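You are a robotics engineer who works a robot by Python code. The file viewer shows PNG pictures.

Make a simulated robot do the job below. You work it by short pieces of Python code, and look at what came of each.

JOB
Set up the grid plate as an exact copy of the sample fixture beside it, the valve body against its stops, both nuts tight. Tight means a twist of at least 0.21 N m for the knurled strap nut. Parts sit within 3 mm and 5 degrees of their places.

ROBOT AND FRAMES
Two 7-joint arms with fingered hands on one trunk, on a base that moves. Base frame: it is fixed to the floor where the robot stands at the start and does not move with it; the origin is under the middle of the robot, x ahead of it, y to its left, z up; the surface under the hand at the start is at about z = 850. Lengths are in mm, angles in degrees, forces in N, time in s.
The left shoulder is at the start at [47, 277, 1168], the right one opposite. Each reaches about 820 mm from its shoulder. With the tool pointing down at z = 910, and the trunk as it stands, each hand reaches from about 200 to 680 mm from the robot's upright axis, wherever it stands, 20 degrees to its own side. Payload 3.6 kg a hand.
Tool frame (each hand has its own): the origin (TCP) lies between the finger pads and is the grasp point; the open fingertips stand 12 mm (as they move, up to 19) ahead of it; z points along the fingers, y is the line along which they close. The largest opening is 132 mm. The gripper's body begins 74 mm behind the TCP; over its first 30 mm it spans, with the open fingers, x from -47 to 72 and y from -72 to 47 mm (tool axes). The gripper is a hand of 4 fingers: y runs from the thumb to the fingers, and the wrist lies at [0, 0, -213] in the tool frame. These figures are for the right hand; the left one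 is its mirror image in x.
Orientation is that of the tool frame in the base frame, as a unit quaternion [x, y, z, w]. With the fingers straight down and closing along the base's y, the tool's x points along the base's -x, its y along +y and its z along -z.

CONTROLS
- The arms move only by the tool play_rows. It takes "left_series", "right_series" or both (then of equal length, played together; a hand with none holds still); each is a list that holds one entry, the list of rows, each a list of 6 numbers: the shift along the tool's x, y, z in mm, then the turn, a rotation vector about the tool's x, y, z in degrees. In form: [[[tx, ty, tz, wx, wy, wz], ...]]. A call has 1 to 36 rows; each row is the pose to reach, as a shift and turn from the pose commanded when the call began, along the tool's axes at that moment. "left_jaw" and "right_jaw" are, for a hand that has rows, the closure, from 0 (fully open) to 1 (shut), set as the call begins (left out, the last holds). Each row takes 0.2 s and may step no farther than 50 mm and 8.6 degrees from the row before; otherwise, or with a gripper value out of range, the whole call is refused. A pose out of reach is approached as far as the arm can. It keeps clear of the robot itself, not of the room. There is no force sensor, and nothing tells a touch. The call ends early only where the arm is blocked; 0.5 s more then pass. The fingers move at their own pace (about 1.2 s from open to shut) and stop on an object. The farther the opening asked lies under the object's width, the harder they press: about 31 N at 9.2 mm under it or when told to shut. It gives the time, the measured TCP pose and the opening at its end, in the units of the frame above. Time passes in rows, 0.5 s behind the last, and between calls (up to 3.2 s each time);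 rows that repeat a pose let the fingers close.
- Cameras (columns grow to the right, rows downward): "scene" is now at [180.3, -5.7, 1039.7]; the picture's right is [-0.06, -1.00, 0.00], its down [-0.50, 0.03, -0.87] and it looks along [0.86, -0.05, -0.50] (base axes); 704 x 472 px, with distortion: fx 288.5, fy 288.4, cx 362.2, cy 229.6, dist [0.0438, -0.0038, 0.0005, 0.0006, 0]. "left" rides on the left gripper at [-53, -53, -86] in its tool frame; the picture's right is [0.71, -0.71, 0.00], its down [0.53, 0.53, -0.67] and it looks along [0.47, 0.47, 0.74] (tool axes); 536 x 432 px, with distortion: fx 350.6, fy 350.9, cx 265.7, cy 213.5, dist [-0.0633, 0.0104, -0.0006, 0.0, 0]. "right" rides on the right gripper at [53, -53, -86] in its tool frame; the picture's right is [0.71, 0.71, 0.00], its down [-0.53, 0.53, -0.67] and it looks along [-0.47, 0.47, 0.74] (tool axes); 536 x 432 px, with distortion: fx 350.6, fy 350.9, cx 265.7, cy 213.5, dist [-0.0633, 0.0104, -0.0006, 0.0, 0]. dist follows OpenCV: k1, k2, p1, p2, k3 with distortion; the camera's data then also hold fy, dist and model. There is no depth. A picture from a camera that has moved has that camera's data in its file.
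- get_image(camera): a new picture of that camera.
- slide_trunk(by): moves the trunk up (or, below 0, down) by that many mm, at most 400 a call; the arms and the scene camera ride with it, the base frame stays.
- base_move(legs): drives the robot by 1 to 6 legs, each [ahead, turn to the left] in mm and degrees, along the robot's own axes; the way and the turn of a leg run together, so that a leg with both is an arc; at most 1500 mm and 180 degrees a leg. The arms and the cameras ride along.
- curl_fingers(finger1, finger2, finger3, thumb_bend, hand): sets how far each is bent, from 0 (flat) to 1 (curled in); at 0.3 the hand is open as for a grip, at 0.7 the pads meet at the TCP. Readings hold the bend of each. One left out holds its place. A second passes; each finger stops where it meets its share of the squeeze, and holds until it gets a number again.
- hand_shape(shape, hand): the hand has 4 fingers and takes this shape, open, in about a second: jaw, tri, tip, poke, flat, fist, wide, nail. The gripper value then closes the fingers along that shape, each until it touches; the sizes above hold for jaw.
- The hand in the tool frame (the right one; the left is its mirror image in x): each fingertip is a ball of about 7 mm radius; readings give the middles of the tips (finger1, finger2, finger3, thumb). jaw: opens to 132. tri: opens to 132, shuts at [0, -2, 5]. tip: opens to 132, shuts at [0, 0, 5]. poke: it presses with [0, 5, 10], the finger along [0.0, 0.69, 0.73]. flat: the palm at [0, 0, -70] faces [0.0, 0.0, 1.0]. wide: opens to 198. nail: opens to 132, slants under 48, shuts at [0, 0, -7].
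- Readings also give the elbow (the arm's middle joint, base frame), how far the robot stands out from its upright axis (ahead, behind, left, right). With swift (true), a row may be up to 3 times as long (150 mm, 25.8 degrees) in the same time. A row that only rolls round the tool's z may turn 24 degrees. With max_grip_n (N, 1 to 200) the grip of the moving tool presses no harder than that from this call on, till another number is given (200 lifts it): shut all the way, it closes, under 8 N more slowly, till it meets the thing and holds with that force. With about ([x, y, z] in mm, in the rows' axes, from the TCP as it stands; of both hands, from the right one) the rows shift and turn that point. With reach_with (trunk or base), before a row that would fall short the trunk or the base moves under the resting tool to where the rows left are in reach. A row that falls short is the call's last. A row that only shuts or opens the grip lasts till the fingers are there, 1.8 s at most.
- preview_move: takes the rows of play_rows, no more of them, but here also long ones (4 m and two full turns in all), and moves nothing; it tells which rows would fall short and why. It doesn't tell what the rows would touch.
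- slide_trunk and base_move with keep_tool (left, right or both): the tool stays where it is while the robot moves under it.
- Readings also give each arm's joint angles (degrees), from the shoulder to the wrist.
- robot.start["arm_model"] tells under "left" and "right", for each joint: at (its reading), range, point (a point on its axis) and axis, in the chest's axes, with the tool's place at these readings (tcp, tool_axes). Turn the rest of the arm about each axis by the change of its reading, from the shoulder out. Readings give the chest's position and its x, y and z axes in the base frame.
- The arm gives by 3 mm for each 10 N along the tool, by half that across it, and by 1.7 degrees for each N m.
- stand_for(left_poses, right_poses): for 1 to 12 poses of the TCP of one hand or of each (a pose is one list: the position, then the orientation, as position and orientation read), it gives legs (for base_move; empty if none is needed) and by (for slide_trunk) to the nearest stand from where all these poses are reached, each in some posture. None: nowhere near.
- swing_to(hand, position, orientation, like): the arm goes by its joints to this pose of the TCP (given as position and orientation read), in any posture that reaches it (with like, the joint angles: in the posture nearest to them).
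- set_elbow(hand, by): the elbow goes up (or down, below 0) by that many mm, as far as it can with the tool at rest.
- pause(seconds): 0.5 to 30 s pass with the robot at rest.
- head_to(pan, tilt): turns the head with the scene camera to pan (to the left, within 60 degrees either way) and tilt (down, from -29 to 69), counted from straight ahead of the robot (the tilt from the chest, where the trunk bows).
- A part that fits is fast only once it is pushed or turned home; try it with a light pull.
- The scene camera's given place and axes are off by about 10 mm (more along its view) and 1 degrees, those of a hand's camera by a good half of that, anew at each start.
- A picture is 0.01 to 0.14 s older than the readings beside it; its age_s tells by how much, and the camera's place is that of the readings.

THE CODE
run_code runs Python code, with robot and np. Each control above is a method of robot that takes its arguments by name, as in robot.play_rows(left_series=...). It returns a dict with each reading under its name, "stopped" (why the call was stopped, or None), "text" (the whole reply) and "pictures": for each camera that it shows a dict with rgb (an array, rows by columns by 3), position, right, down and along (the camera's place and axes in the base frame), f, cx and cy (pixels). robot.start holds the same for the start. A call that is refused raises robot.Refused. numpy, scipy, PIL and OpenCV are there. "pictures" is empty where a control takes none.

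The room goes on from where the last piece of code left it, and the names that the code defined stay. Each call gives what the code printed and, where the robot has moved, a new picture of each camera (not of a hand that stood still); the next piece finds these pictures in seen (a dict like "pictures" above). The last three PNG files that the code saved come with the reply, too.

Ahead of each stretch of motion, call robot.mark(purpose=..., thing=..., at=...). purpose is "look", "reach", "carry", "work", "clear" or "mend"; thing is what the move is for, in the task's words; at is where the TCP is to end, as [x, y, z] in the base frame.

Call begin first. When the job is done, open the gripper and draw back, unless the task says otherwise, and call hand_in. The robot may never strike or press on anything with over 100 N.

Request:
begin()

```text
The code runs in /workdir/runs/start0.
time: 0.0
left_position: [448.6, 228.6, 1147.8]
left_orientation: [0.0, 1.0, 0.0, -0.001]
left_finger_gap: 132.0
left_shape: jaw
left_bend: [0.3, 0.3, 0.3, 0.3]
left_fingertips: [[-73.3, -0.3, 4.9], [0.2, 72.6, 4.7], [72.2, -0.4, 4.8], [0.2, -73.4, 4.8]]
left_joint angles: [91.1, 57.2, -50.5, 95.1, -76.1, 114.2, -27.8]
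left_elbow: [300.7, 443.4, 1236.0]
right_position: [334.9, -116.6, 1110.0]
right_orientation: [0.0, 1.0, 0.0, 0.0]
right_finger_gap: 131.9
right_shape: jaw
right_bend: [0.3, 0.3, 0.3, 0.3]
right_fingertips: [[72.0, -0.2, 6.0], [-0.3, 72.4, 4.5], [-72.2, 0.5, 5.1], [0.2, -73.0, 4.5]]
right_joint angles: [90.7, 43.8, -47.6, 116.7, 108.9, -110.1, 6.4]
right_elbow: [340.9, -384.3, 1217.3]
trunk travel left (down, up): [-425.0, 251.0]
robot x, y, heading: [0.2, 2.5, 0.0]
stands out: [530.0, 250.0, 518.0, 453.0]
chest position: [7.3, 1.3, 1147.8]
chest axes: [[0.9996, 0.0, -0.0295], [0.0, 1.0, 0.0], [0.0295, 0.0, 0.9996]]
head pan, tilt: [-3.2, 29.9]
at 0 s; pictures: scene, right, left
```

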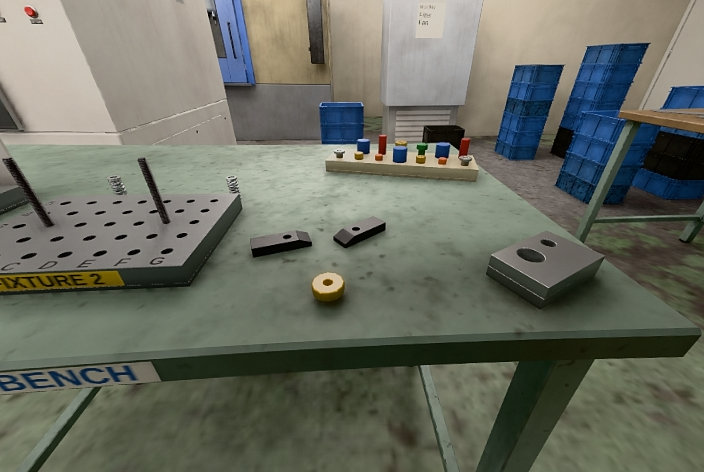

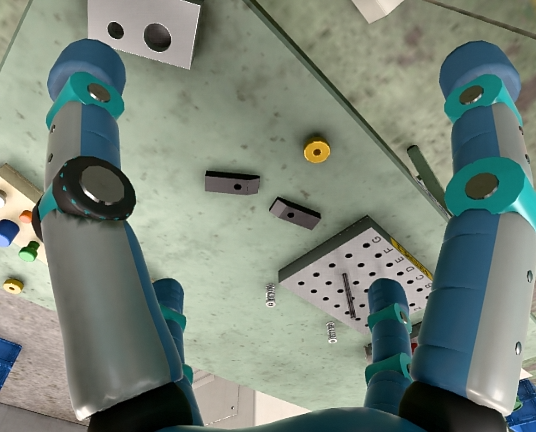

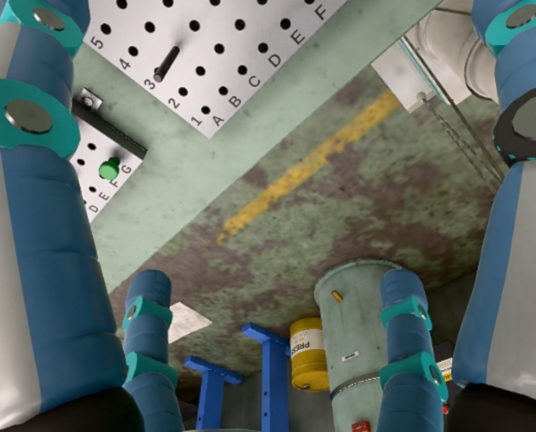

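```python
import numpy as np, cv2, json
from PIL import Image
print(robot.start.keys())
print(robot.start['text'] if 'text' in robot.start else '')
print(robot.start['arm_model'])
for k,v in robot.start['pictures'].items():
    print(k,{kk:(vv if kk!='rgb' else vv.shape) for kk,vv in v.items()})
def save(p,name,scale=2,box=None):
    im=p['rgb'] if isinstance(p,dict) else p
    if box: im=im[box[1]:box[3],box[0]:box[2]]
    im=cv2.resize(im,None,fx=scale,fy=scale,interpolation=cv2.INTER_CUBIC)
    Image.fromarray(im).save(name)
P0=robot.start['pictures']
save(P0['scene'],'s.png',2)
save(P0['right'],'r.png',2.5)
save(P0['left'],'l.png',2.5)
```

```text
dict_keys(['stopped', 'text', 'time', 'left_position', 'left_orientation', 'left_finger_gap', 'left_shape', 'left_bend', 'left_fingertips', 'left_joint angles', 'left_elbow', 'right_position', 'right_orientation', 'right_finger_gap', 'right_shape', 'right_bend', 'right_fingertips', 'right_joint angles', 'right_elbow', 'trunk travel left (down, up)', 'robot x, y, heading', 'stands out', 'chest position', 'chest axes', 'head pan, tilt', 'pictures', 'arm_model'])
time: 0.0
left_position: [448.6, 228.6, 1147.8]
left_orientation: [0.0, 1.0, 0.0, -0.001]
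left_finger_gap: 132.0
left_shape: jaw
left_bend: [0.3, 0.3, 0.3, 0.3]
left_fingertips: [[-73.3, -0.3, 4.9], [0.2, 72.6, 4.7], [72.2, -0.4, 4.8], [0.2, -73.4, 4.8]]
left_joint angles: [91.1, 57.2, -50.5, 95.1, -76.1, 114.2, -27.8]
left_elbow: [300.7, 443.4, 1236.0]
right_position: [334.9, -116.6, 1110.0]
right_orientation: [0.0, 1.0, 0.0, 0.0]
right_finger_gap: 131.9
right_shape: jaw
right_bend: [0.3, 0.3, 0.3, 0.3]
right_fingertips: [[72.0, -0.2, 6.0], [-0.3, 72.4, 4.5], [-72.2, 0.5, 5.1], [0.2, -73.0, 4.5]]
right_joint angles: [90.7, 43.8, -47.6, 116.7, 108.9, -110.1, 6.4]
right_elbow: [340.9, -384.3, 1217.3]
trunk travel left (down, up): [-425.0, 251.0]
robot x, y, heading: [0.2, 2.5, 0.0]
stands out: [530.0, 250.0, 518.0, 453.0]
chest position: [7.3, 1.3, 1147.8]
chest axes: [[0.9996, 0.0, -0.0295], [0.0, 1.0, 0.0], [0.0295, 0.0, 0.9996]]
head pan, tilt: [-3.2, 29.9]
{'left': {'at': [91.11, 57.22, -50.49, 95.12, -76.05, 114.22, -27.8], 'range': [[-66.0, 170.0], [-23.0, 147.0], [-147.0, 147.0], [2.0, 144.0], [-164.0, 164.0], [-115.0, 115.0], [-172.0, 172.0]], 'point': [[18.9, 214.6, 1.5], [38.9, 276.5, 21.1], [110.6, 333.6, 40.3], [291.8, 444.9, 98.0], [353.4, 386.3, 144.0], [434.3, 228.3, 226.8], [435.9, 228.3, 171.8]], 'axis': [[0.0003, -0.9553, -0.2955], [-0.0203, -0.2955, 0.9551], [-0.7654, -0.6101, -0.205], [0.4249, -0.2398, -0.8729], [-0.4132, 0.8066, -0.4227], [0.8841, 0.4666, 0.0261], [-0.0295, 0.0, 0.9996]], 'slides': [False, False, False, False, False, False, False], 'tcp': [440.6, 228.3, 14.0], 'tool_axes': [[-0.9996, -0.0002, -0.0295], [-0.0002, 1.0, 0.0], [0.0295, 0.0, -0.9996]]}, 'right': {'at': [90.71, 43.79, -47.6, 116.74, 108.91, -110.08, 6.4], 'range': [[-66.0, 170.0], [-23.0, 147.0], [-147.0, 147.0], [2.0, 144.0], [-164.0, 164.0], [-115.0, 115.0], [-172.0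, 172.0]], 'point': [[18.9, -214.6, 1.5], [38.9, -276.6, 20.9], [122.6, -316.3, 34.4], [327.2, -384.8, 79.0], [344.2, -298.9, 120.1], [321.7, -116.1, 186.7], [323.3, -116.1, 131.7]], 'axis': [[-0.0003, -0.9553, 0.2955], [0.0134, -0.2955, -0.9553], [0.894, -0.4244, 0.1438], [-0.3119, -0.3589, 0.8797], [-0.1148, 0.9334, 0.3401], [0.9933, 0.1115, 0.0293], [0.0295, -0.0001, -0.9996]], 'slides': [False, False, False, False, False, False, False], 'tcp': [328.0, -116.2, -26.1], 'tool_axes': [[-0.9996, -0.0001, -0.0295], [-0.0001, 1.0, -0.0001], [0.0295, -0.0001, -0.9996]]}}
scene {'position': array([ 180.3,   -5.7, 1039.7]), 'right': array([-5.510e-02, -9.985e-01,  1.000e-04]), 'down': array([-0.4993,  0.0275, -0.866 ]), 'along': array([ 0.8647, -0.0477, -0.5   ]), 'f': 288.5, 'cx': 362.2, 'cy': 229.6, 'fy': 288.4, 'dist': array([ 0.0438, -0.0038,  0.0005,  0.0006,  0.    ]), 'model': 'radial', 'age_s': 0.044, 'rgb': (472, 704, 3)}
right {'position': array([ 281.6, -168.1, 1196.7]), 'right': array([-0.7069,  0.7073,  0.0015]), 'down': array([0.5278, 0.526 , 0.6669]), 'along': array([ 0.471 ,  0.4722, -0.7451]), 'f': 350.6, 'cx': 265.7, 'cy': 213.5, 'fy': 350.9, 'dist': array([-0.0633,  0.0104, -0.0006,  0.    ,  0.    ]), 'model': 'radial', 'age_s': 0.05, 'rgb': (432, 536, 3)}
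left {'position': array([ 502.7,  175.6, 1233.8]), 'right': array([-7.076e-01, -7.066e-01,  7.000e-04]), 'down': array([-0.5246,  0.526 ,  0.6695]), 'along': array([-0.4734,  0.4733, -0.7429]), 'f': 350.6, 'cx': 265.7, 'cy': 213.5, 'fy': 350.9, 'dist': array([-0.0633,  0.0104, -0.0006,  0.    ,  0.    ]), 'model': 'radial', 'age_s': 0.029, 'rgb': (432, 536, 3)}
at 0 s; pictures: s.png, r.png, l.png
```

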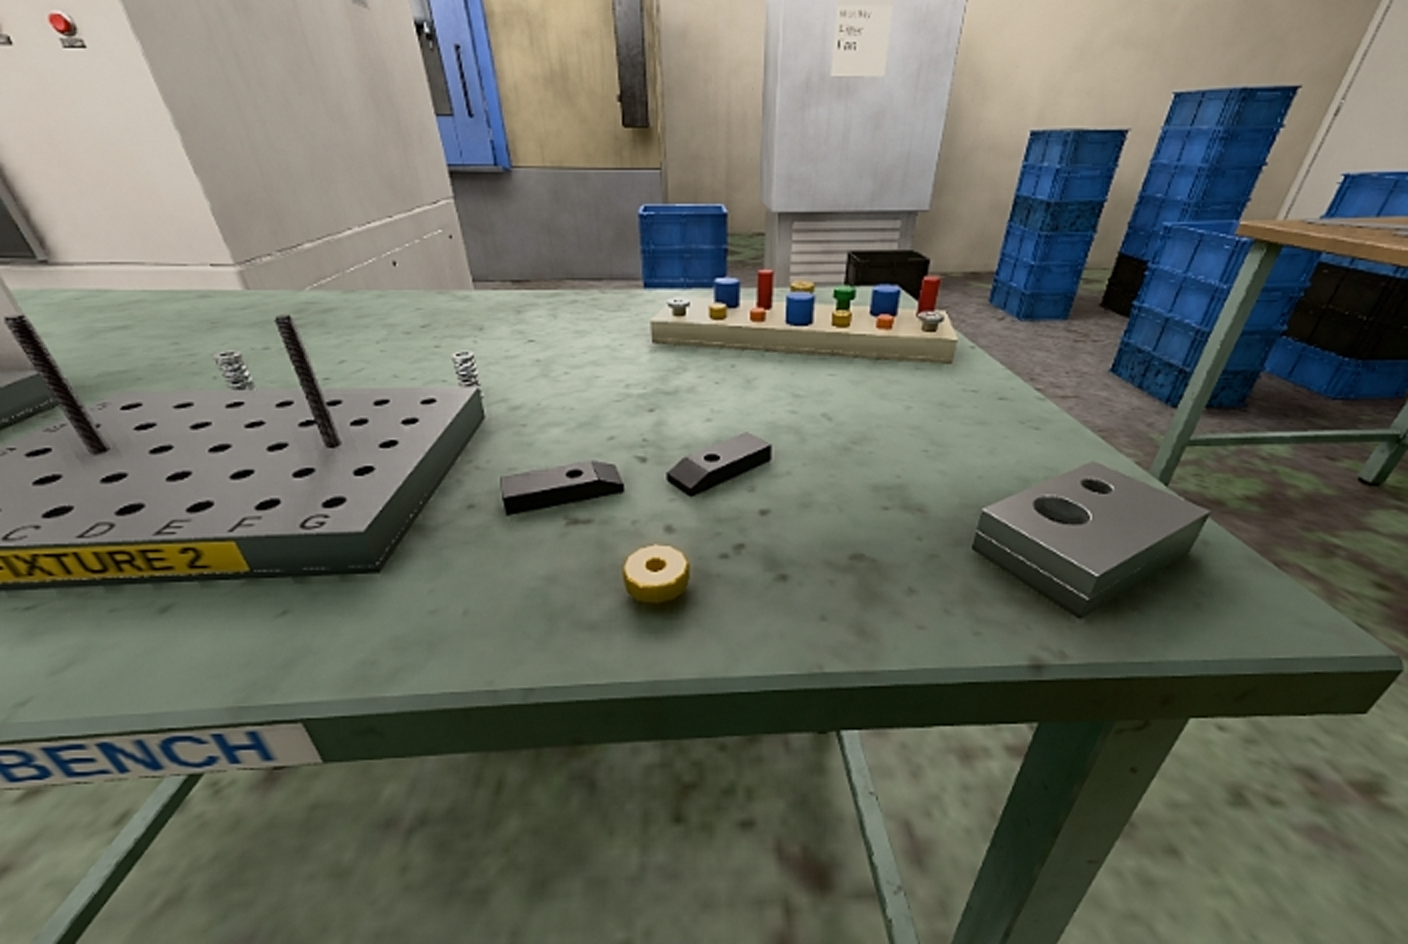

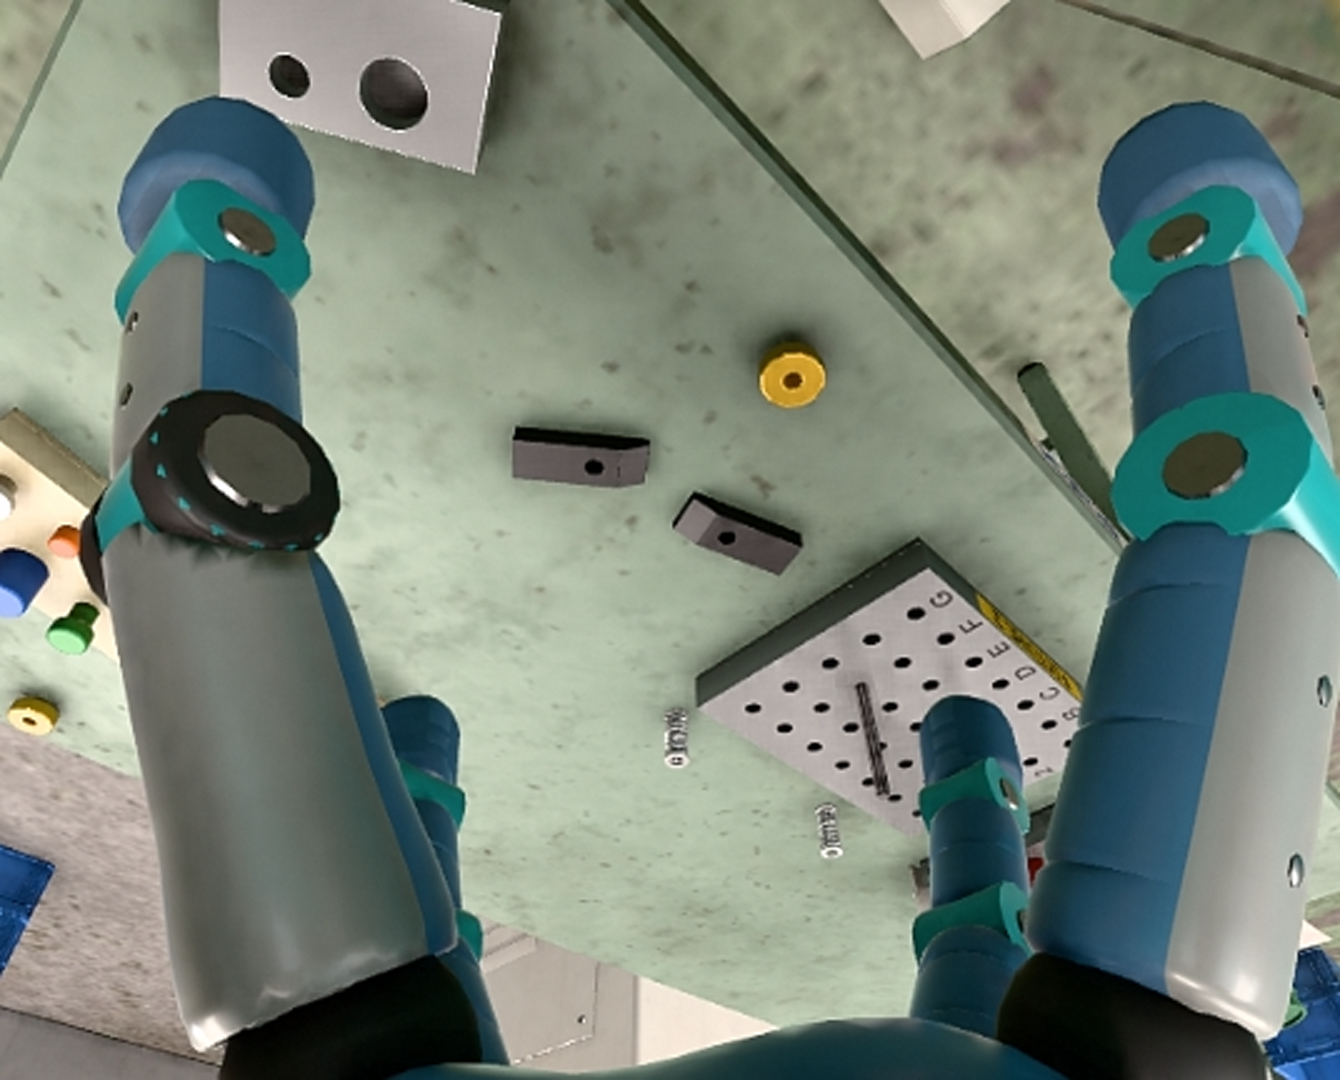

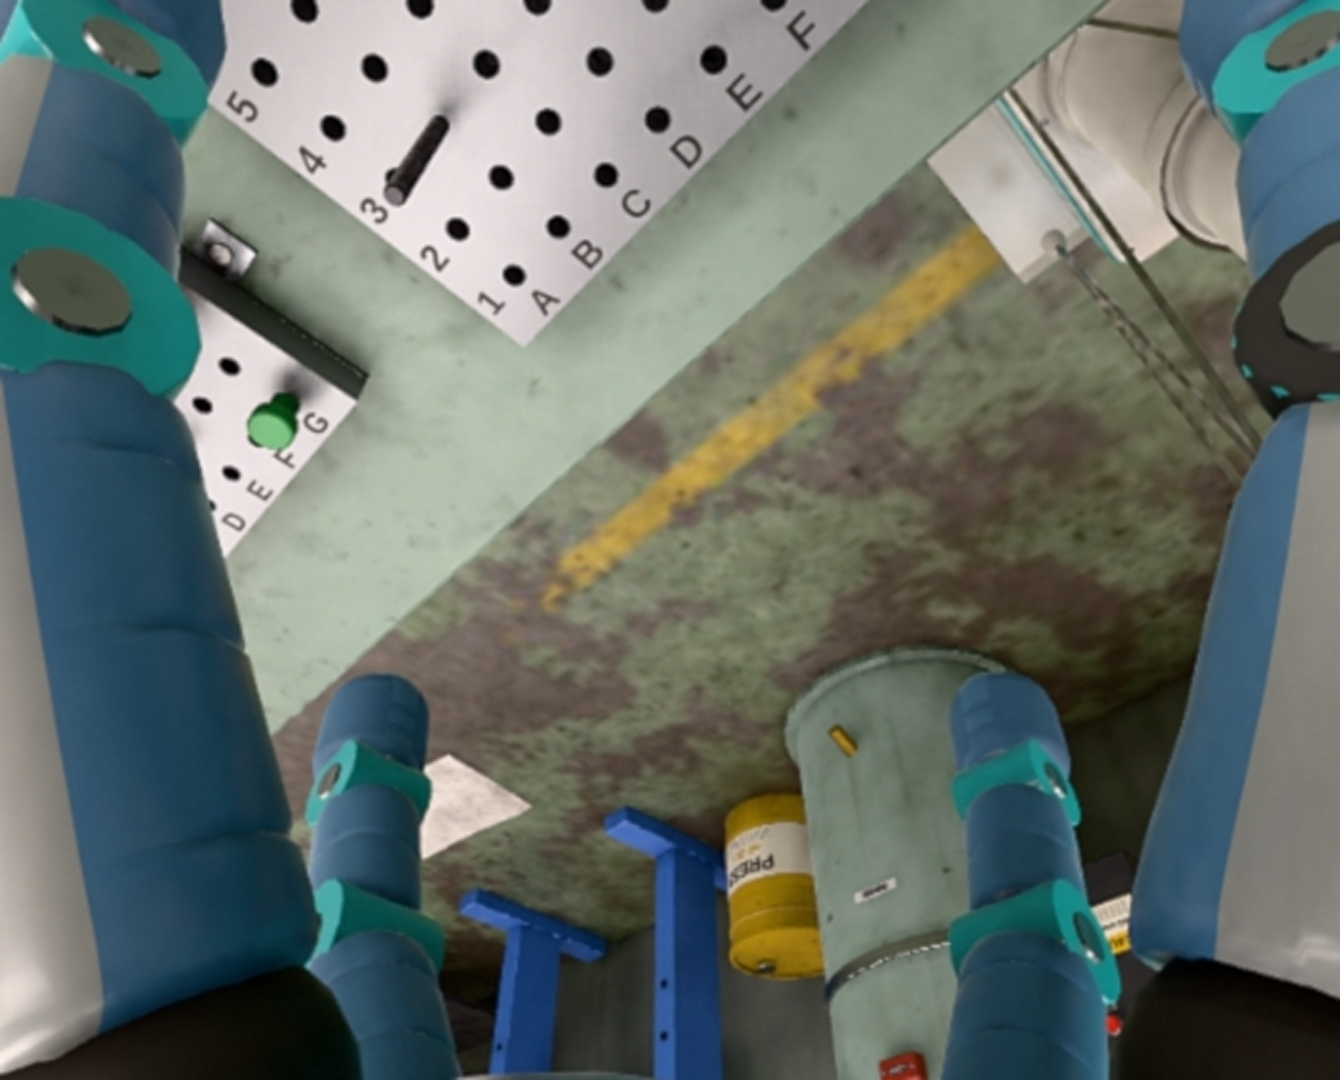

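```python
robot.mark(purpose="look", thing="sample fixture", at=[448.6,228.6,1147.8])
r=robot.head_to(pan=48,tilt=28)
print(r['text'])
P1=r['pictures']
print(P1.keys())
if 'scene' not in P1: P1=robot.get_image(camera='scene')['pictures']
save(P1['scene'],'s.png',2)
```

```text
time: 1.6
left_position: [448.6, 228.7, 1147.4]
left_orientation: [0.0, 1.0, 0.0, -0.001]
left_finger_gap: 132.0
left_shape: jaw
left_bend: [0.3, 0.3, 0.3, 0.3]
left_fingertips: [[-73.3, -0.3, 4.9], [0.2, 72.6, 4.7], [72.2, -0.4, 4.8], [0.2, -73.4, 4.8]]
left_joint angles: [91.1, 57.2, -50.5, 95.1, -76.0, 114.2, -27.8]
left_elbow: [300.7, 443.4, 1236.0]
right_position: [334.9, -116.6, 1109.6]
right_orientation: [0.0, 1.0, 0.0, 0.0]
right_finger_gap: 131.9
right_shape: jaw
right_bend: [0.3, 0.3, 0.3, 0.3]
right_fingertips: [[72.0, -0.2, 6.0], [-0.3, 72.4, 4.5], [-72.2, 0.5, 5.1], [0.2, -73.0, 4.5]]
right_joint angles: [90.7, 43.8, -47.6, 116.7, 108.9, -110.1, 6.4]
right_elbow: [340.9, -384.3, 1217.3]
trunk travel left (down, up): [-425.0, 251.0]
robot x, y, heading: [0.2, 2.5, 0.0]
stands out: [530.0, 250.0, 518.0, 453.0]
chest position: [7.3, 1.3, 1147.8]
chest axes: [[0.9996, 0.0, -0.0295], [0.0, 1.0, 0.0], [0.0295, 0.0, 0.9996]]
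head pan, tilt: [47.9, 28.1]
dict_keys([])
at 2 s; pictures: scene, s.png
```

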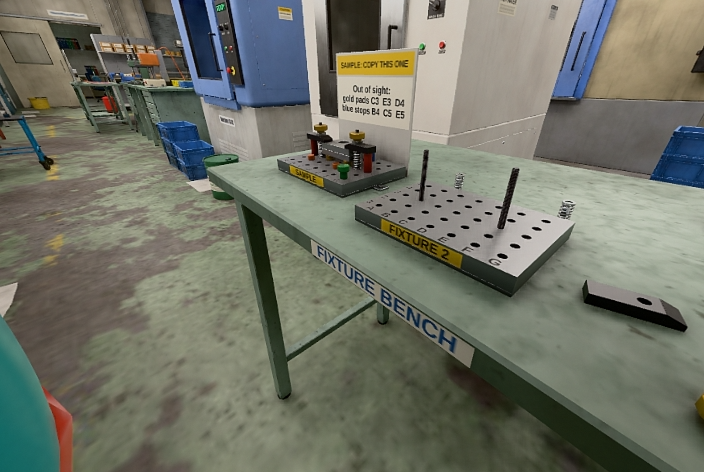

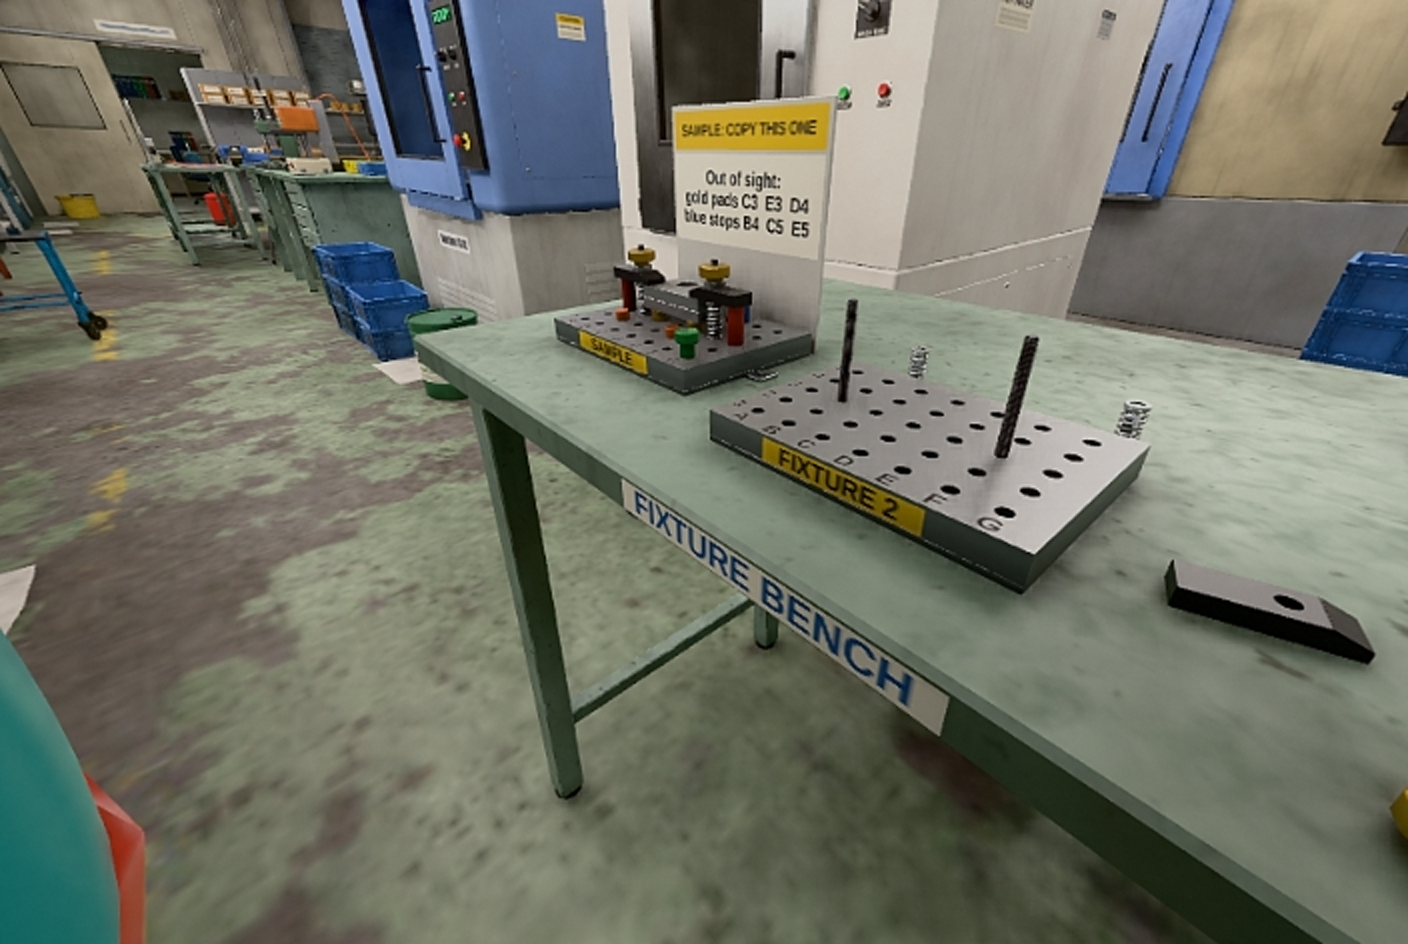

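```python
P1=seen
print({kk:(vv if kk!='rgb' else vv.shape) for kk,vv in P1['scene'].items()})
save(P1['scene'],'a.png',8,(270,40,430,200))
save(P0['scene'],'b.png',8,(315,120,490,190))
```

```text
{'position': array([ 147. ,   77.6, 1043.1]), 'right': array([ 7.425e-01, -6.698e-01, -7.000e-04]), 'down': array([-0.3162, -0.3496, -0.8819]), 'along': array([ 0.5905,  0.655 , -0.4714]), 'f': 288.5, 'cx': 362.2, 'cy': 229.6, 'fy': 288.4, 'dist': array([ 0.0438, -0.0038,  0.0005,  0.0006,  0.    ]), 'model': 'radial', 'age_s': 0.043, 'rgb': (472, 704, 3)}
at 2 s; pictures: a.png, b.png
```

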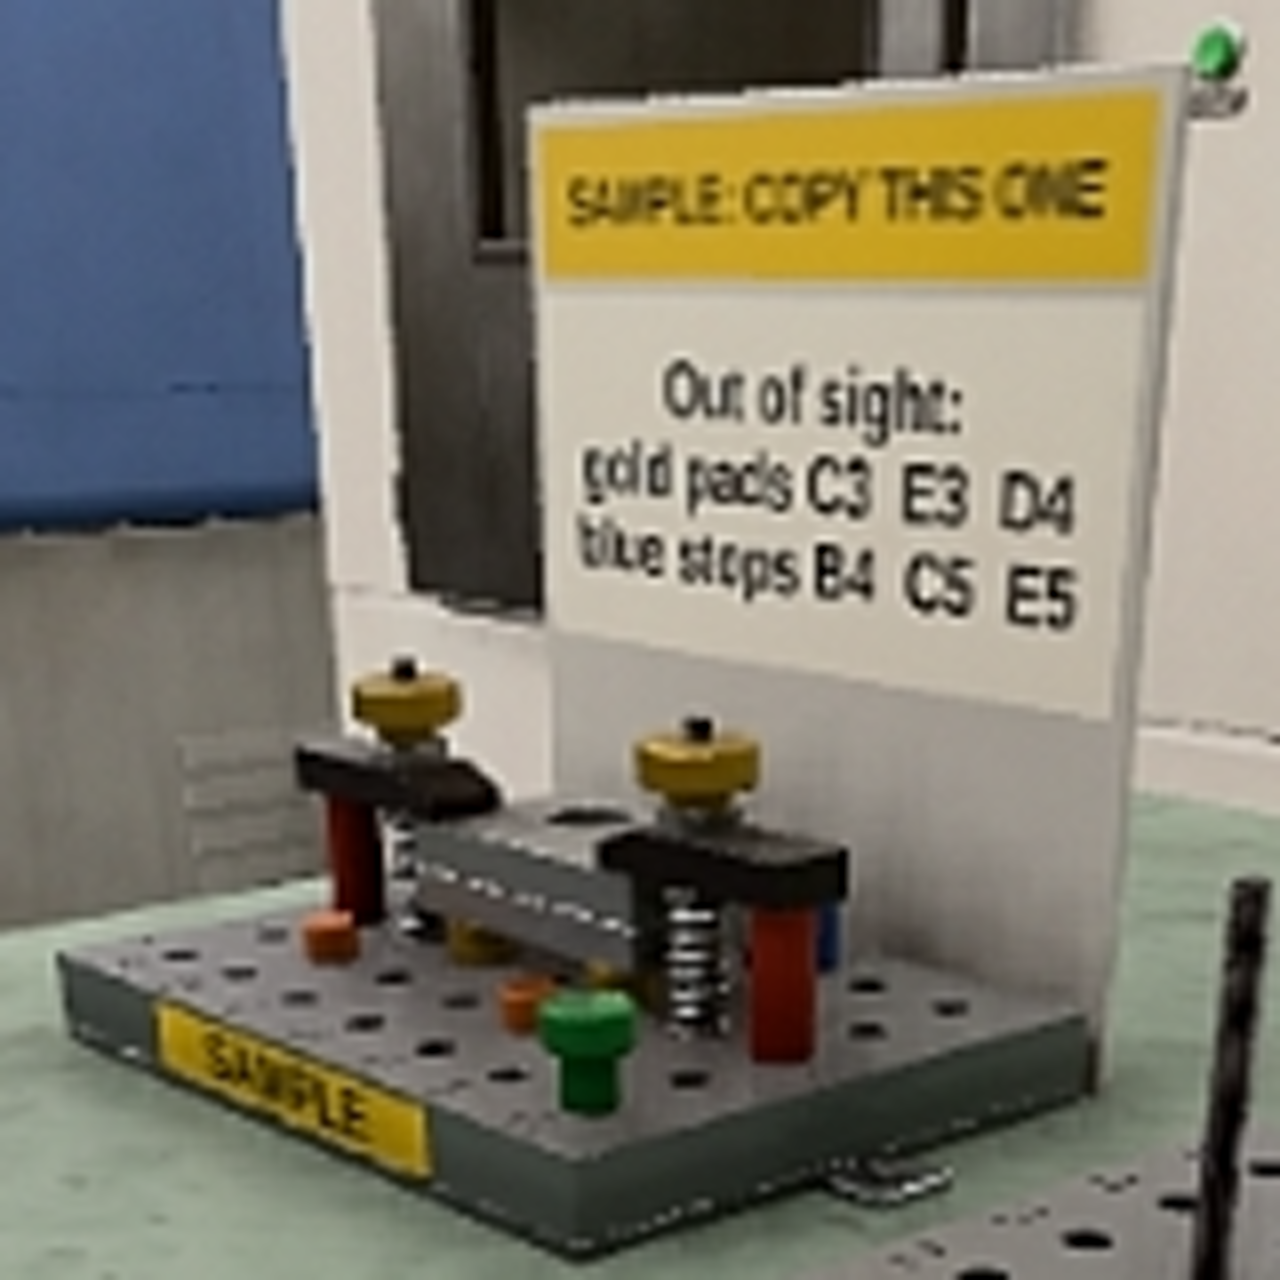

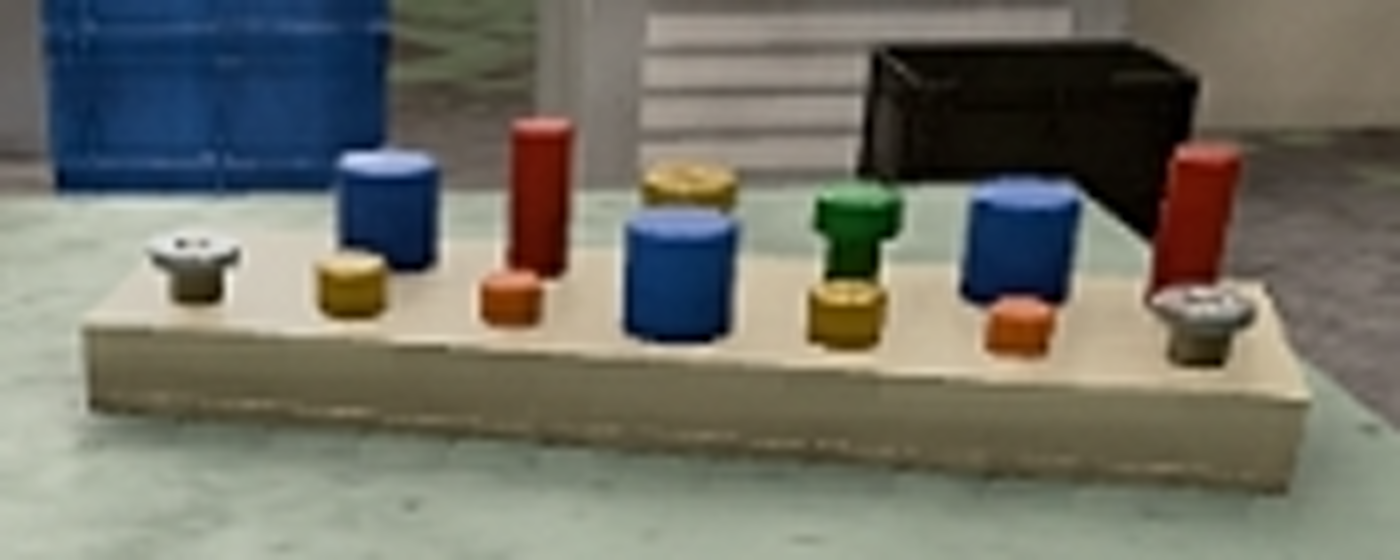

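```python
from scipy.spatial.transform import Rotation as Rot
from scipy.optimize import least_squares
def K_(p): return np.array([[p['f'],0,p['cx']],[0,p['fy'],p['cy']],[0,0,1.]])
def Rc(p):
    M=np.stack([p['right'],p['down'],p['along']],1).astype(float)
    u,s,vt=np.linalg.svd(M); return u@vt
def ray(p,uv):
    uv=np.array(uv,float).reshape(-1,1,2)
    n=cv2.undistortPointsIter(uv,K_(p),np.array(p['dist'],float),None,None,(cv2.TERM_CRITERIA_COUNT|cv2.TERM_CRITERIA_EPS,50,1e-9)).reshape(-1,2)
    d=np.c_[n,np.ones(len(n))]@Rc(p).T
    return d/np.linalg.norm(d,axis=1,keepdims=True)
def onz(p,uv,z):
    d=ray(p,uv); o=np.array(p['position'],float)
    t=(z-o[2])/d[:,2]
    return np.squeeze(o+d*t[:,None])
def proj(p,X):
    X=np.array(X,float).reshape(-1,3)
    Xc=(X-np.array(p['position']))@Rc(p)
    uv,_=cv2.projectPoints(Xc,np.zeros(3),np.zeros(3),K_(p),np.array(p['dist'],float))
    return np.squeeze(uv.reshape(-1,2))
def tri(obs):
    A=np.zeros((3,3));b=np.zeros(3);L=[]
    for p,uv in obs:
        d=ray(p,uv)[0];o=np.array(p['position'],float);M=np.eye(3)-np.outer(d,d);A+=M;b+=M@o;L.append((M,o))
    X=np.linalg.solve(A,b)
    return X,[round(float(np.linalg.norm(M@(X-o))),1) for M,o in L]
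np.set_printoptions(precision=1,suppress=True,linewidth=150)
S0,R0,L0,S1=P0['scene'],P0['right'],P0['left'],P1['scene']
print('nut',tri([(S0,(327.5,282)),(R0,(316.5,152))]))
print('G1',tri([(S0,(166.5,250.5)),(R0,(366,245)),(S1,(502,256))]))
print('G5',tri([(S0,(214,200.5)),(R0,(301,283)),(S1,(546,221))]))
print('A1',tri([(L0,(205.3,109.7)),(S1,(378.5,205.5))]))
print('green rack',tri([(S0,(422,145)),(R0,(28,254))]))
print('nut2',tri([(S0,(401,142)),(R0,(13,287))]))
print('vb hole',tri([(S0,(530.5,254.5)),(R0,(157.5,37))]))
print('rack corners',onz(S0,[(326,171),(476,181)],850))
print('table',onz(S0,[(0,362),(700,331),(450,145),(20,145)],850))
print('sample',onz(S1,[(278,168),(342,197),(407,176)],850))
print('spring',onz(R0,[(270,287),(330,325)],850))
```

```text
nut (array([386.4,  15.3, 867.1]), [1.0, 1.0])
G1 (array([428.9, 171.2, 876.1]), [2.5, 0.6, 2.3])
G5 (array([543.9, 169.8, 878.4]), [2.0, 0.7, 1.5])
A1 (array([426.3, 347. , 873.8]), [3.8, 3.8])
green rack (array([ 734.1, -150.4,  902.8]), [0.4, 0.4])
nut2 (array([ 877.3, -136.8,  875.1]), [0.0, 0.0])
vb hole (array([ 402., -176.,  881.]), [2.8, 2.8])
rack corners [[ 749.1   36.3  850. ]
 [ 675.2 -242.3  850. ]]
table [[ 335.1  243.4  850. ]
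 [ 333.6 -281.8  850. ]
 [ 940.7 -279.1  850. ]
 [ 965.2  783.6  850. ]]
sample [[447.9 706.4 850. ]
 [445.3 462.8 850. ]
 [626.1 463.9 850. ]]
spring [[610.1 170.8 850. ]
 [614.2 335.8 850. ]]
at 2 s; pictures: none, as the robot has not moved
```

```python
def qdown(yaw):  # tool pointing down, turned by yaw about base z
    return (Rot.from_euler('z',yaw,degrees=True)*Rot.from_quat([0,1,0,0])).as_quat()
def pose(x,y,z,yaw=0): return [float(x),float(y),float(z)]+[float(a) for a in qdown(yaw)]
tests={'rack+plate':[pose(745,-220,900),pose(720,20,900),pose(488,350,900),pose(548,290,900),pose(428,170,900),pose(488,320,1000)],
 'all':[pose(745,-220,900),pose(720,20,900),pose(488,350,900),pose(877,-137,870),pose(410,-200,870),pose(386,15,870)],
 'nut2':[pose(877,-137,870)],
 'rack':[pose(745,-220,900),pose(720,20,900)]}
for k,v in tests.items():
    try:
        r=robot.stand_for(right_poses=v); print(k,r['text'])
    except Exception as e: print(k,e)
r=robot.stand_for(left_poses=tests['rack+plate']); print('left',r['text'])
print(onz(L0,[(371,64),(410,112)],300),onz(L0,[(371,64),(410,112)],200))
print(tri([(L0,(410,112)),(R0,(370,22))]))
save(L0,'a.png',6,(350,0,536,200))
```

```text
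rack+plate legs: [[0.0, 45.0], [318.2, 0.0], [0.0, -45.0]]
by: 0.0
all legs: [[0.0, 18.4], [237.2, 0.0], [0.0, 41.6]]
by: 200.0
nut2 legs: [[0.0, 18.4], [237.2, 0.0], [0.0, 11.6]]
by: 0.0
rack legs: [[0.0, 33.7], [270.4, 0.0], [0.0, -33.7]]
by: 0.0
left legs: [[0.0, -45.0], [106.1, 0.0], [0.0, -15.0]]
by: -200.0
[[  84.6  202.6  300. ]
 [-109.   198.9  300. ]] [[  39.8  205.4  200. ]
 [-174.5  201.4  200. ]]
(array([218.2, 103.2, 699.5]), [101.1, 101.1])
at 2 s; pictures: scene, a.png
```

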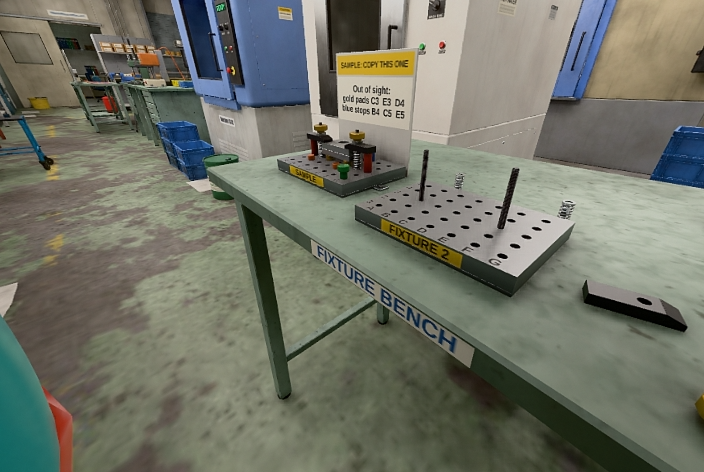

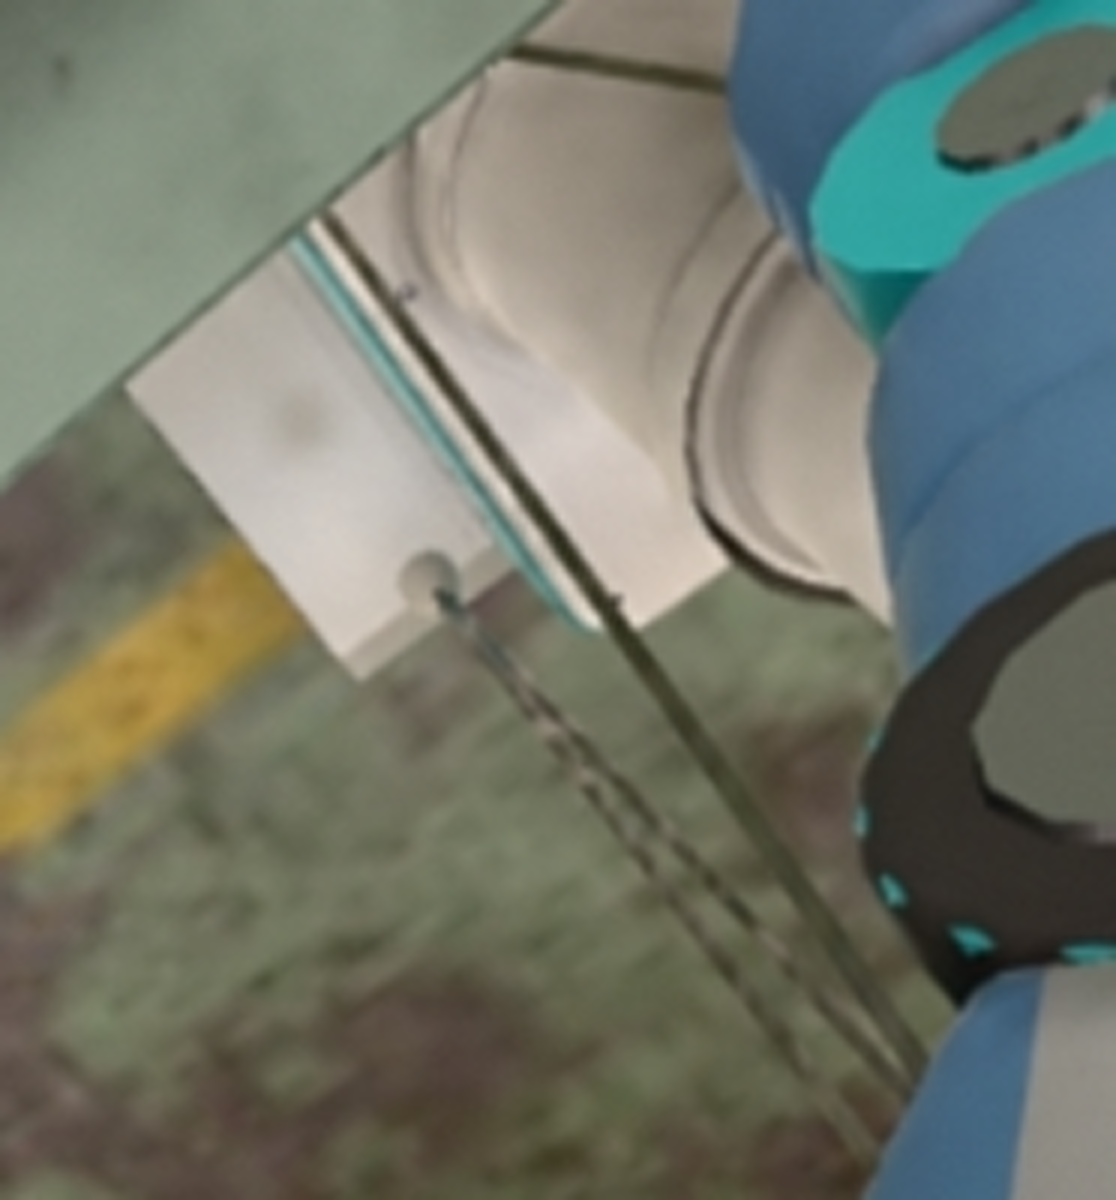

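```python
for z in (0,100,200,300,400): print(z,onz(R0,[(370,22),(352,0),(403,0)],z).tolist())
print('left front leg',onz(S1,[(283,397),(382,322)],0))
AM=robot.start['arm_model']
def fk(side,q,full=False):
    m=AM[side]; Rr=np.eye(3); t=np.zeros(3); pts=[];axs=[]
    for i in range(7):
        a=np.array(m['axis'][i]);a=a/np.linalg.norm(a);p=np.array(m['point'][i])
        pts.append(Rr@p+t);axs.append(Rr@a)
        Ri=Rot.from_rotvec(a*np.radians(q[i]-m['at'][i])).as_matrix()
        t=Rr@(p-Ri@p)+t; Rr=Rr@Ri
    P=Rr@np.array(m['tcp'])+t; RR=Rr@np.array(m['tool_axes']).T
    return (P,RR,np.array(pts),np.array(axs)) if full else (P,RR)
def ik(side,P,RR,q0=None,iters=80):
    m=AM[side]; lo=np.array(m['range'])[:,0]+2; hi=np.array(m['range'])[:,1]-2
    q=np.array(m['at'] if q0 is None else q0,float)
    for _ in range(iters):
        p,Rm,pts,axs=fk(side,q,True)
        e=np.r_[P-p,300*Rot.from_matrix(RR@Rm.T).as_rotvec()]
        if np.linalg.norm(e)<0.3: break
        J=np.r_[np.cross(axs,p-pts).T,300*axs.T]
        w=np.ones(7)
        for _2 in range(2):
            Jw=J*w; dq=np.degrees(w*(Jw.T@np.linalg.solve(Jw@Jw.T+100*np.eye(6),e)))
            w[((q>=hi)&(dq>0))|((q<=lo)&(dq<0))]=0
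        s=min(1,15/max(np.abs(dq).max(),1e-9)); q=np.clip(q+dq*s,lo,hi)
    return q,np.linalg.norm(e)
def Rdown(yaw): return Rot.from_quat(qdown(yaw)).as_matrix()
CA=np.array(robot.start['chest axes']).T
def reach(side,stand,X,yaw=0,q0=None):
    bx,by,h,dz=stand; Rz=Rot.from_euler('z',h,degrees=True).as_matrix()
    c=np.array([bx,by,0])+Rz@np.array([7.1,-1.2,1147.8+dz]); C=Rz@CA
    return ik(side,C.T@(np.array(X)-c),C.T@Rdown(yaw),q0)
T={'rackR':(745,-220,900),'rackL':(725,15,900),'A3':(488,350,900),'B3hi':(488,320,1010),'nut2':(877,-137,865),'vb':(405,-205,870),'nut1':(386,15,865),'G1':(428,170,900),'spr':(614,336,880)}
for st in [(150,150,0,100),(150,100,20,100),(150,100,30,100),(150,100,30,200),(120,80,35,150),(170,120,25,150)]:
    print(st)
    for k,X in T.items():
        q,e=reach('right',st,X,yaw=st[2]); print('   ',k,q.round(0),round(e,1))
```

```text
0 [[239.74090918277628, 253.84124866867174, 0.0], [243.33799238181464, 164.35516260900138, 0.0], [131.27728872400544, 272.2010593349212, 0.0]]
100 [[243.2387859118833, 218.58251643263335, 100.0], [246.53528557293902, 136.57416798971488, 100.0], [143.8387252808697, 235.40812381767196, 100.0]]
200 [[246.73666264099032, 183.32378419659486, 200.0000000000001], [249.7325787640634, 108.79317337042843, 199.9999999999999], [156.40016183773395, 198.61518830042283, 199.9999999999999]]
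300 [[250.23453937009734, 148.06505196055647, 300.0], [252.92987195518776, 81.01217875114193, 300.0], [168.9615983945982, 161.82225278317358, 300.0]]
400 [[253.73241609920436, 112.80631972451809, 400.0], [256.1271651463121, 53.23118413185543, 400.0], [181.52303495146248, 125.02931726592439, 400.0]]
left front leg [[371.3 759.1   0. ]
 [896.  767.7   0. ]]
(150, 150, 0, 100)
    rackR [ 64.  41. -58.  45.  75. -80. -76.] 0.1
    rackL [ 71.  21. -66.  50.  73. -82. -49.] 0.0
    A3 [ 90. -21. -90.  44.  91. -73.  -8.] 2.1
    B3hi [ 92.  -9. -72.  66.  82. -89.   1.] 0.0
    nut2 [ 72.  22. -68.  19.  79. -73. -80.] 102.5
    vb [  1.  65. -27. 134.  53. -89. -40.] 0.0
    nut1 [ 52.  39. -84. 131.  51. -89.  12.] 0.0
    G1 [ 69.  13. -83. 106.  66. -88.  16.] 0.0
    spr [ 87. -21. -90.  22.  94. -69. -30.] 39.9
(150, 100, 20, 100)
    rackR [ 39.  73. -50.  83.  81. -76. -73.] 0.2
    rackL [ 57.  48. -61.  83.  72. -83. -47.] 0.3
    A3 [ 78.  -6. -77.  57.  73. -82. -12.] 0.2
    B3hi [ 86.   5. -70.  76.  80. -92.  -4.] 0.0
    nut2 [  68.   31.  -61.    4.   83.  -73. -107.] 14.9
    vb [-34.  44.  -0. 142.  40. -96. -65.] 22.3
    nut1 [  26.   38.  -67.  139.   38. -107.   -1.] 0.0
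    G1 [ 66.  22. -81. 114.  64. -89.  14.] 0.0
    spr [ 81. -15. -72.  14.  78. -75. -47.] 3.0
(150, 100, 30, 100)
    rackR [ 23.  90. -47.  93.  89. -63. -80.] 0.1
    rackL [ 47.  63. -56.  96.  74. -81. -50.] 0.0
    A3 [ 73.   8. -76.  73.  71. -84. -11.] 0.0
    B3hi [ 81.  17. -69.  89.  79. -94.  -4.] 0.0
    nut2 [ 49.  58. -52.  44.  81. -75. -98.] 0.0
    vb [-55.  64.   0. 142.  42. -67. -59.] 34.1
    nut1 [   7.   35.  -55.  142.   26. -113.  -18.] 14.3
    G1 [ 61.  30. -80. 123.  62. -90.  13.] 0.0
    spr [ 72.  10. -71.  53.  71. -80. -35.] 0.0
(150, 100, 30, 200)
    rackR [ 23.  77. -54.  81.  83. -56. -83.] 0.0
    rackL [ 43.  55. -62.  84.  68. -70. -53.] 0.0
    A3 [ 65.   1. -80.  57.  65. -74. -18.] 0.0
    B3hi [ 72.  13. -75.  83.  70. -86.  -7.] 0.0
    nut2 [  49.   45.  -62.   21.   89.  -62. -109.] 14.7
    vb [-49.  36.  -5. 132.  25. -75. -77.] 0.0
    nut1 [ 13.  43. -72. 128.  23. -89. -10.] 0.0
    G1 [ 52.  27. -87. 110.  50. -81.   6.] 0.0
    spr [ 67.  -5. -72.  21.  70. -67. -50.] 0.1
(120, 80, 35, 150)
    rackR [ 20.  86. -50.  85.  90. -57. -87.] 0.0
    rackL [ 43.  62. -57.  87.  72. -74. -58.] 0.0
    A3 [ 68.   9. -76.  64.  68. -79. -22.] 0.1
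    B3hi [ 75.  20. -70.  85.  75. -90. -13.] 0.0
    nut2 [  53.   46.  -55.   11.   86.  -68. -120.] 2.3
    vb [-52.  39.   1. 140.  30. -80. -76.] 0.0
    nut1 [   8.   42.  -58.  136.   27. -100.  -19.] 0.3
    G1 [ 55.  34. -80. 115.  56. -85.   3.] 0.2
    spr [ 69.   8. -70.  36.  71. -74. -49.] 0.1
(170, 120, 25, 150)
    rackR [ 27.  80. -51.  88.  83. -63. -77.] 0.0
    rackL [ 47.  56. -61.  91.  69. -77. -47.] 0.0
    A3 [ 70.   1. -80.  68.  67. -79.  -8.] 0.1
    B3hi [ 78.  12. -74.  89.  75. -90.   0.] 0.2
    nut2 [  52.   46.  -54.   29.   79.  -70. -101.] 0.0
    vb [-51.  38.   1. 141.  30. -82. -75.] 0.2
    nut1 [  -5.   33.  -53.  137.   14. -106.  -29.] 0.0
    G1 [ 58.  26. -86. 118.  54. -87.  14.] 0.0
    spr [ 69.   2. -74.  46.  69. -75. -33.] 0.2
at 2 s; pictures: none, as the robot has not moved
```

```python
def shoulder(st):
    bx,by,h,dz=st; Rz=Rot.from_euler('z',h,degrees=True).as_matrix()
    return np.array([bx,by,0])+Rz@np.array([45.4,-277.8,1169.8+dz])
for st in [(160,110,30,130),(160,130,28,130),(160,140,30,130),(150,130,33,130),(160,160,30,130),(160,160,25,100),(160,180,30,120)]:
    s=shoulder(st); print(st,s, {k:int(np.linalg.norm(np.array(X)+[0,0,213]-s)) for k,X in T.items()})
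st=(160,150,30,130)
for k,X in T.items():
    for yaw in (45,-45):
        q,e=reach('right',st,X,yaw=yaw); print('   ',k,yaw,q.round(0),round(e,1))
```

```text
(160, 110, 30, 130) [ 338.2 -107.9 1299.8] {'rackR': 461, 'rackL': 446, 'A3': 516, 'B3hi': 459, 'nut2': 583, 'vb': 246, 'nut1': 258, 'G1': 346, 'spr': 562}
(160, 130, 28, 130) [ 330.5  -94.  1299.8] {'rackR': 471, 'rackL': 449, 'A3': 506, 'B3hi': 449, 'nut2': 591, 'vb': 254, 'nut1': 253, 'G1': 337, 'spr': 554}
(160, 140, 30, 130) [ 338.2  -77.9 1299.8] {'rackR': 469, 'rackL': 439, 'A3': 490, 'B3hi': 432, 'nut2': 585, 'vb': 260, 'nut1': 245, 'G1': 323, 'spr': 538}
(150, 130, 33, 130) [ 339.4  -78.3 1299.8] {'rackR': 468, 'rackL': 438, 'A3': 490, 'B3hi': 431, 'nut2': 584, 'vb': 259, 'nut1': 245, 'G1': 323, 'spr': 538}
(160, 160, 30, 130) [ 338.2  -57.9 1299.8] {'rackR': 476, 'rackL': 435, 'A3': 472, 'B3hi': 413, 'nut2': 587, 'vb': 270, 'nut1': 238, 'G1': 308, 'spr': 523}
(160, 160, 25, 100) [ 318.5  -72.6 1269.8] {'rackR': 477, 'rackL': 444, 'A3': 481, 'B3hi': 430, 'nut2': 593, 'vb': 244, 'nut1': 221, 'G1': 308, 'spr': 534}
(160, 180, 30, 120) [ 338.2  -37.9 1289.8] {'rackR': 479, 'rackL': 428, 'A3': 451, 'B3hi': 393, 'nut2': 587, 'vb': 274, 'nut1': 223, 'G1': 287, 'spr': 504}
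    rackR 45 [  17.   91.  -49.   89.   93.  -56. -103.] 0.1
    rackR -45 [ 22.  93. -56.  89.  95. -54. -13.] 0.0
    rackL 45 [ 40.  68. -56.  99.  73. -75. -67.] 0.0
    rackL -45 [ 41.  69. -58.  99.  73. -74.  23.] 0.0
    A3 45 [ 67.  14. -78.  86.  66. -83. -21.] 0.1
    A3 -45 [ 67.  14. -78.  86.  66. -83.  69.] 0.0
    B3hi 45 [ 74.  23. -70. 102.  76. -93. -14.] 0.0
    B3hi -45 [ 77.  24. -73. 102.  78. -91.  77.] 0.0
    nut2 45 [  44.   59.  -51.   41.   83.  -70. -119.] 0.1
    nut2 -45 [ 44.  59. -52.  41.  84. -70. -29.] 0.0
    vb 45 [-64.  47.   8. 141.  38. -70. -92.] 0.2
    vb -45 [-64.  47.   8. 141.  38. -70.  -2.] 0.1
    nut1 45 [ -45.  -21.  -16.  142.  -22. -101. -124.] 65.6
    nut1 -45 [-48. -21. -14. 142. -26. -96. -43.] 9.3
    G1 45 [ 54.  36. -84. 129.  53. -90.  -1.] 0.0
    G1 -45 [ 54.  36. -84. 129.  53. -90.  89.] 0.1
    spr 45 [ 65.  19. -73.  69.  68. -79. -43.] 0.0
    spr -45 [ 65.  19. -72.  69.  67. -80.  46.] 0.0
at 2 s; pictures: none, as the robot has not moved
```

```python
robot.mark(purpose="reach", thing="working stand at the grid plate and parts rack", at=[502,176,1260])
r=robot.slide_trunk(by=150); print(r['stopped'],r['chest position'],r['chest axes'],r['right_position'],r['left_position'])
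r=robot.base_move(legs=[[0,40],[187,-10]]); print(r['text'])
r=robot.head_to(pan=12,tilt=38)
```

```text
None [2.2, 1.1, 1298.6] [[1.0, 0.0, -0.0036], [0.0, 1.0, -0.0001], [0.0036, 0.0001, 1.0]] [336.2, -117.2, 1259.8] [449.6, 228.7, 1295.1]
time: 8.1
left_position: [424.5, 524.5, 1298.3]
left_orientation: [-0.267, 0.964, -0.001, -0.001]
left_finger_gap: 132.0
left_shape: jaw
left_bend: [0.3, 0.3, 0.3, 0.3]
left_fingertips: [[-73.3, -0.3, 4.9], [0.2, 72.6, 4.7], [72.2, -0.4, 4.8], [0.2, -73.4, 4.8]]
left_joint angles: [88.8, 55.5, -49.3, 93.6, -77.7, 115.2, -28.6]
left_elbow: [187.9, 632.1, 1383.9]
right_position: [503.7, 170.6, 1260.0]
right_orientation: [-0.267, 0.964, 0.001, -0.001]
right_finger_gap: 131.9
right_shape: jaw
right_bend: [0.3, 0.3, 0.3, 0.3]
right_fingertips: [[72.0, -0.2, 6.0], [-0.3, 72.4, 4.5], [-72.2, 0.5, 5.1], [0.2, -73.0, 4.5]]
right_joint angles: [88.7, 43.0, -47.4, 115.7, 108.0, -110.6, 5.4]
right_elbow: [642.8, -62.1, 1366.3]
trunk travel left (down, up): [-576.0, 100.0]
robot x, y, heading: [156.9, 96.3, 30.9]
stands out: [530.0, 250.0, 515.0, 452.0]
chest position: [159.9, 99.3, 1299.1]
chest axes: [[0.8569, 0.5155, -0.0029], [-0.5155, 0.8569, 0.0], [0.0025, 0.0015, 1.0]]
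head pan, tilt: [48.0, 28.1]
at 10 s; pictures: scene, right, left
```

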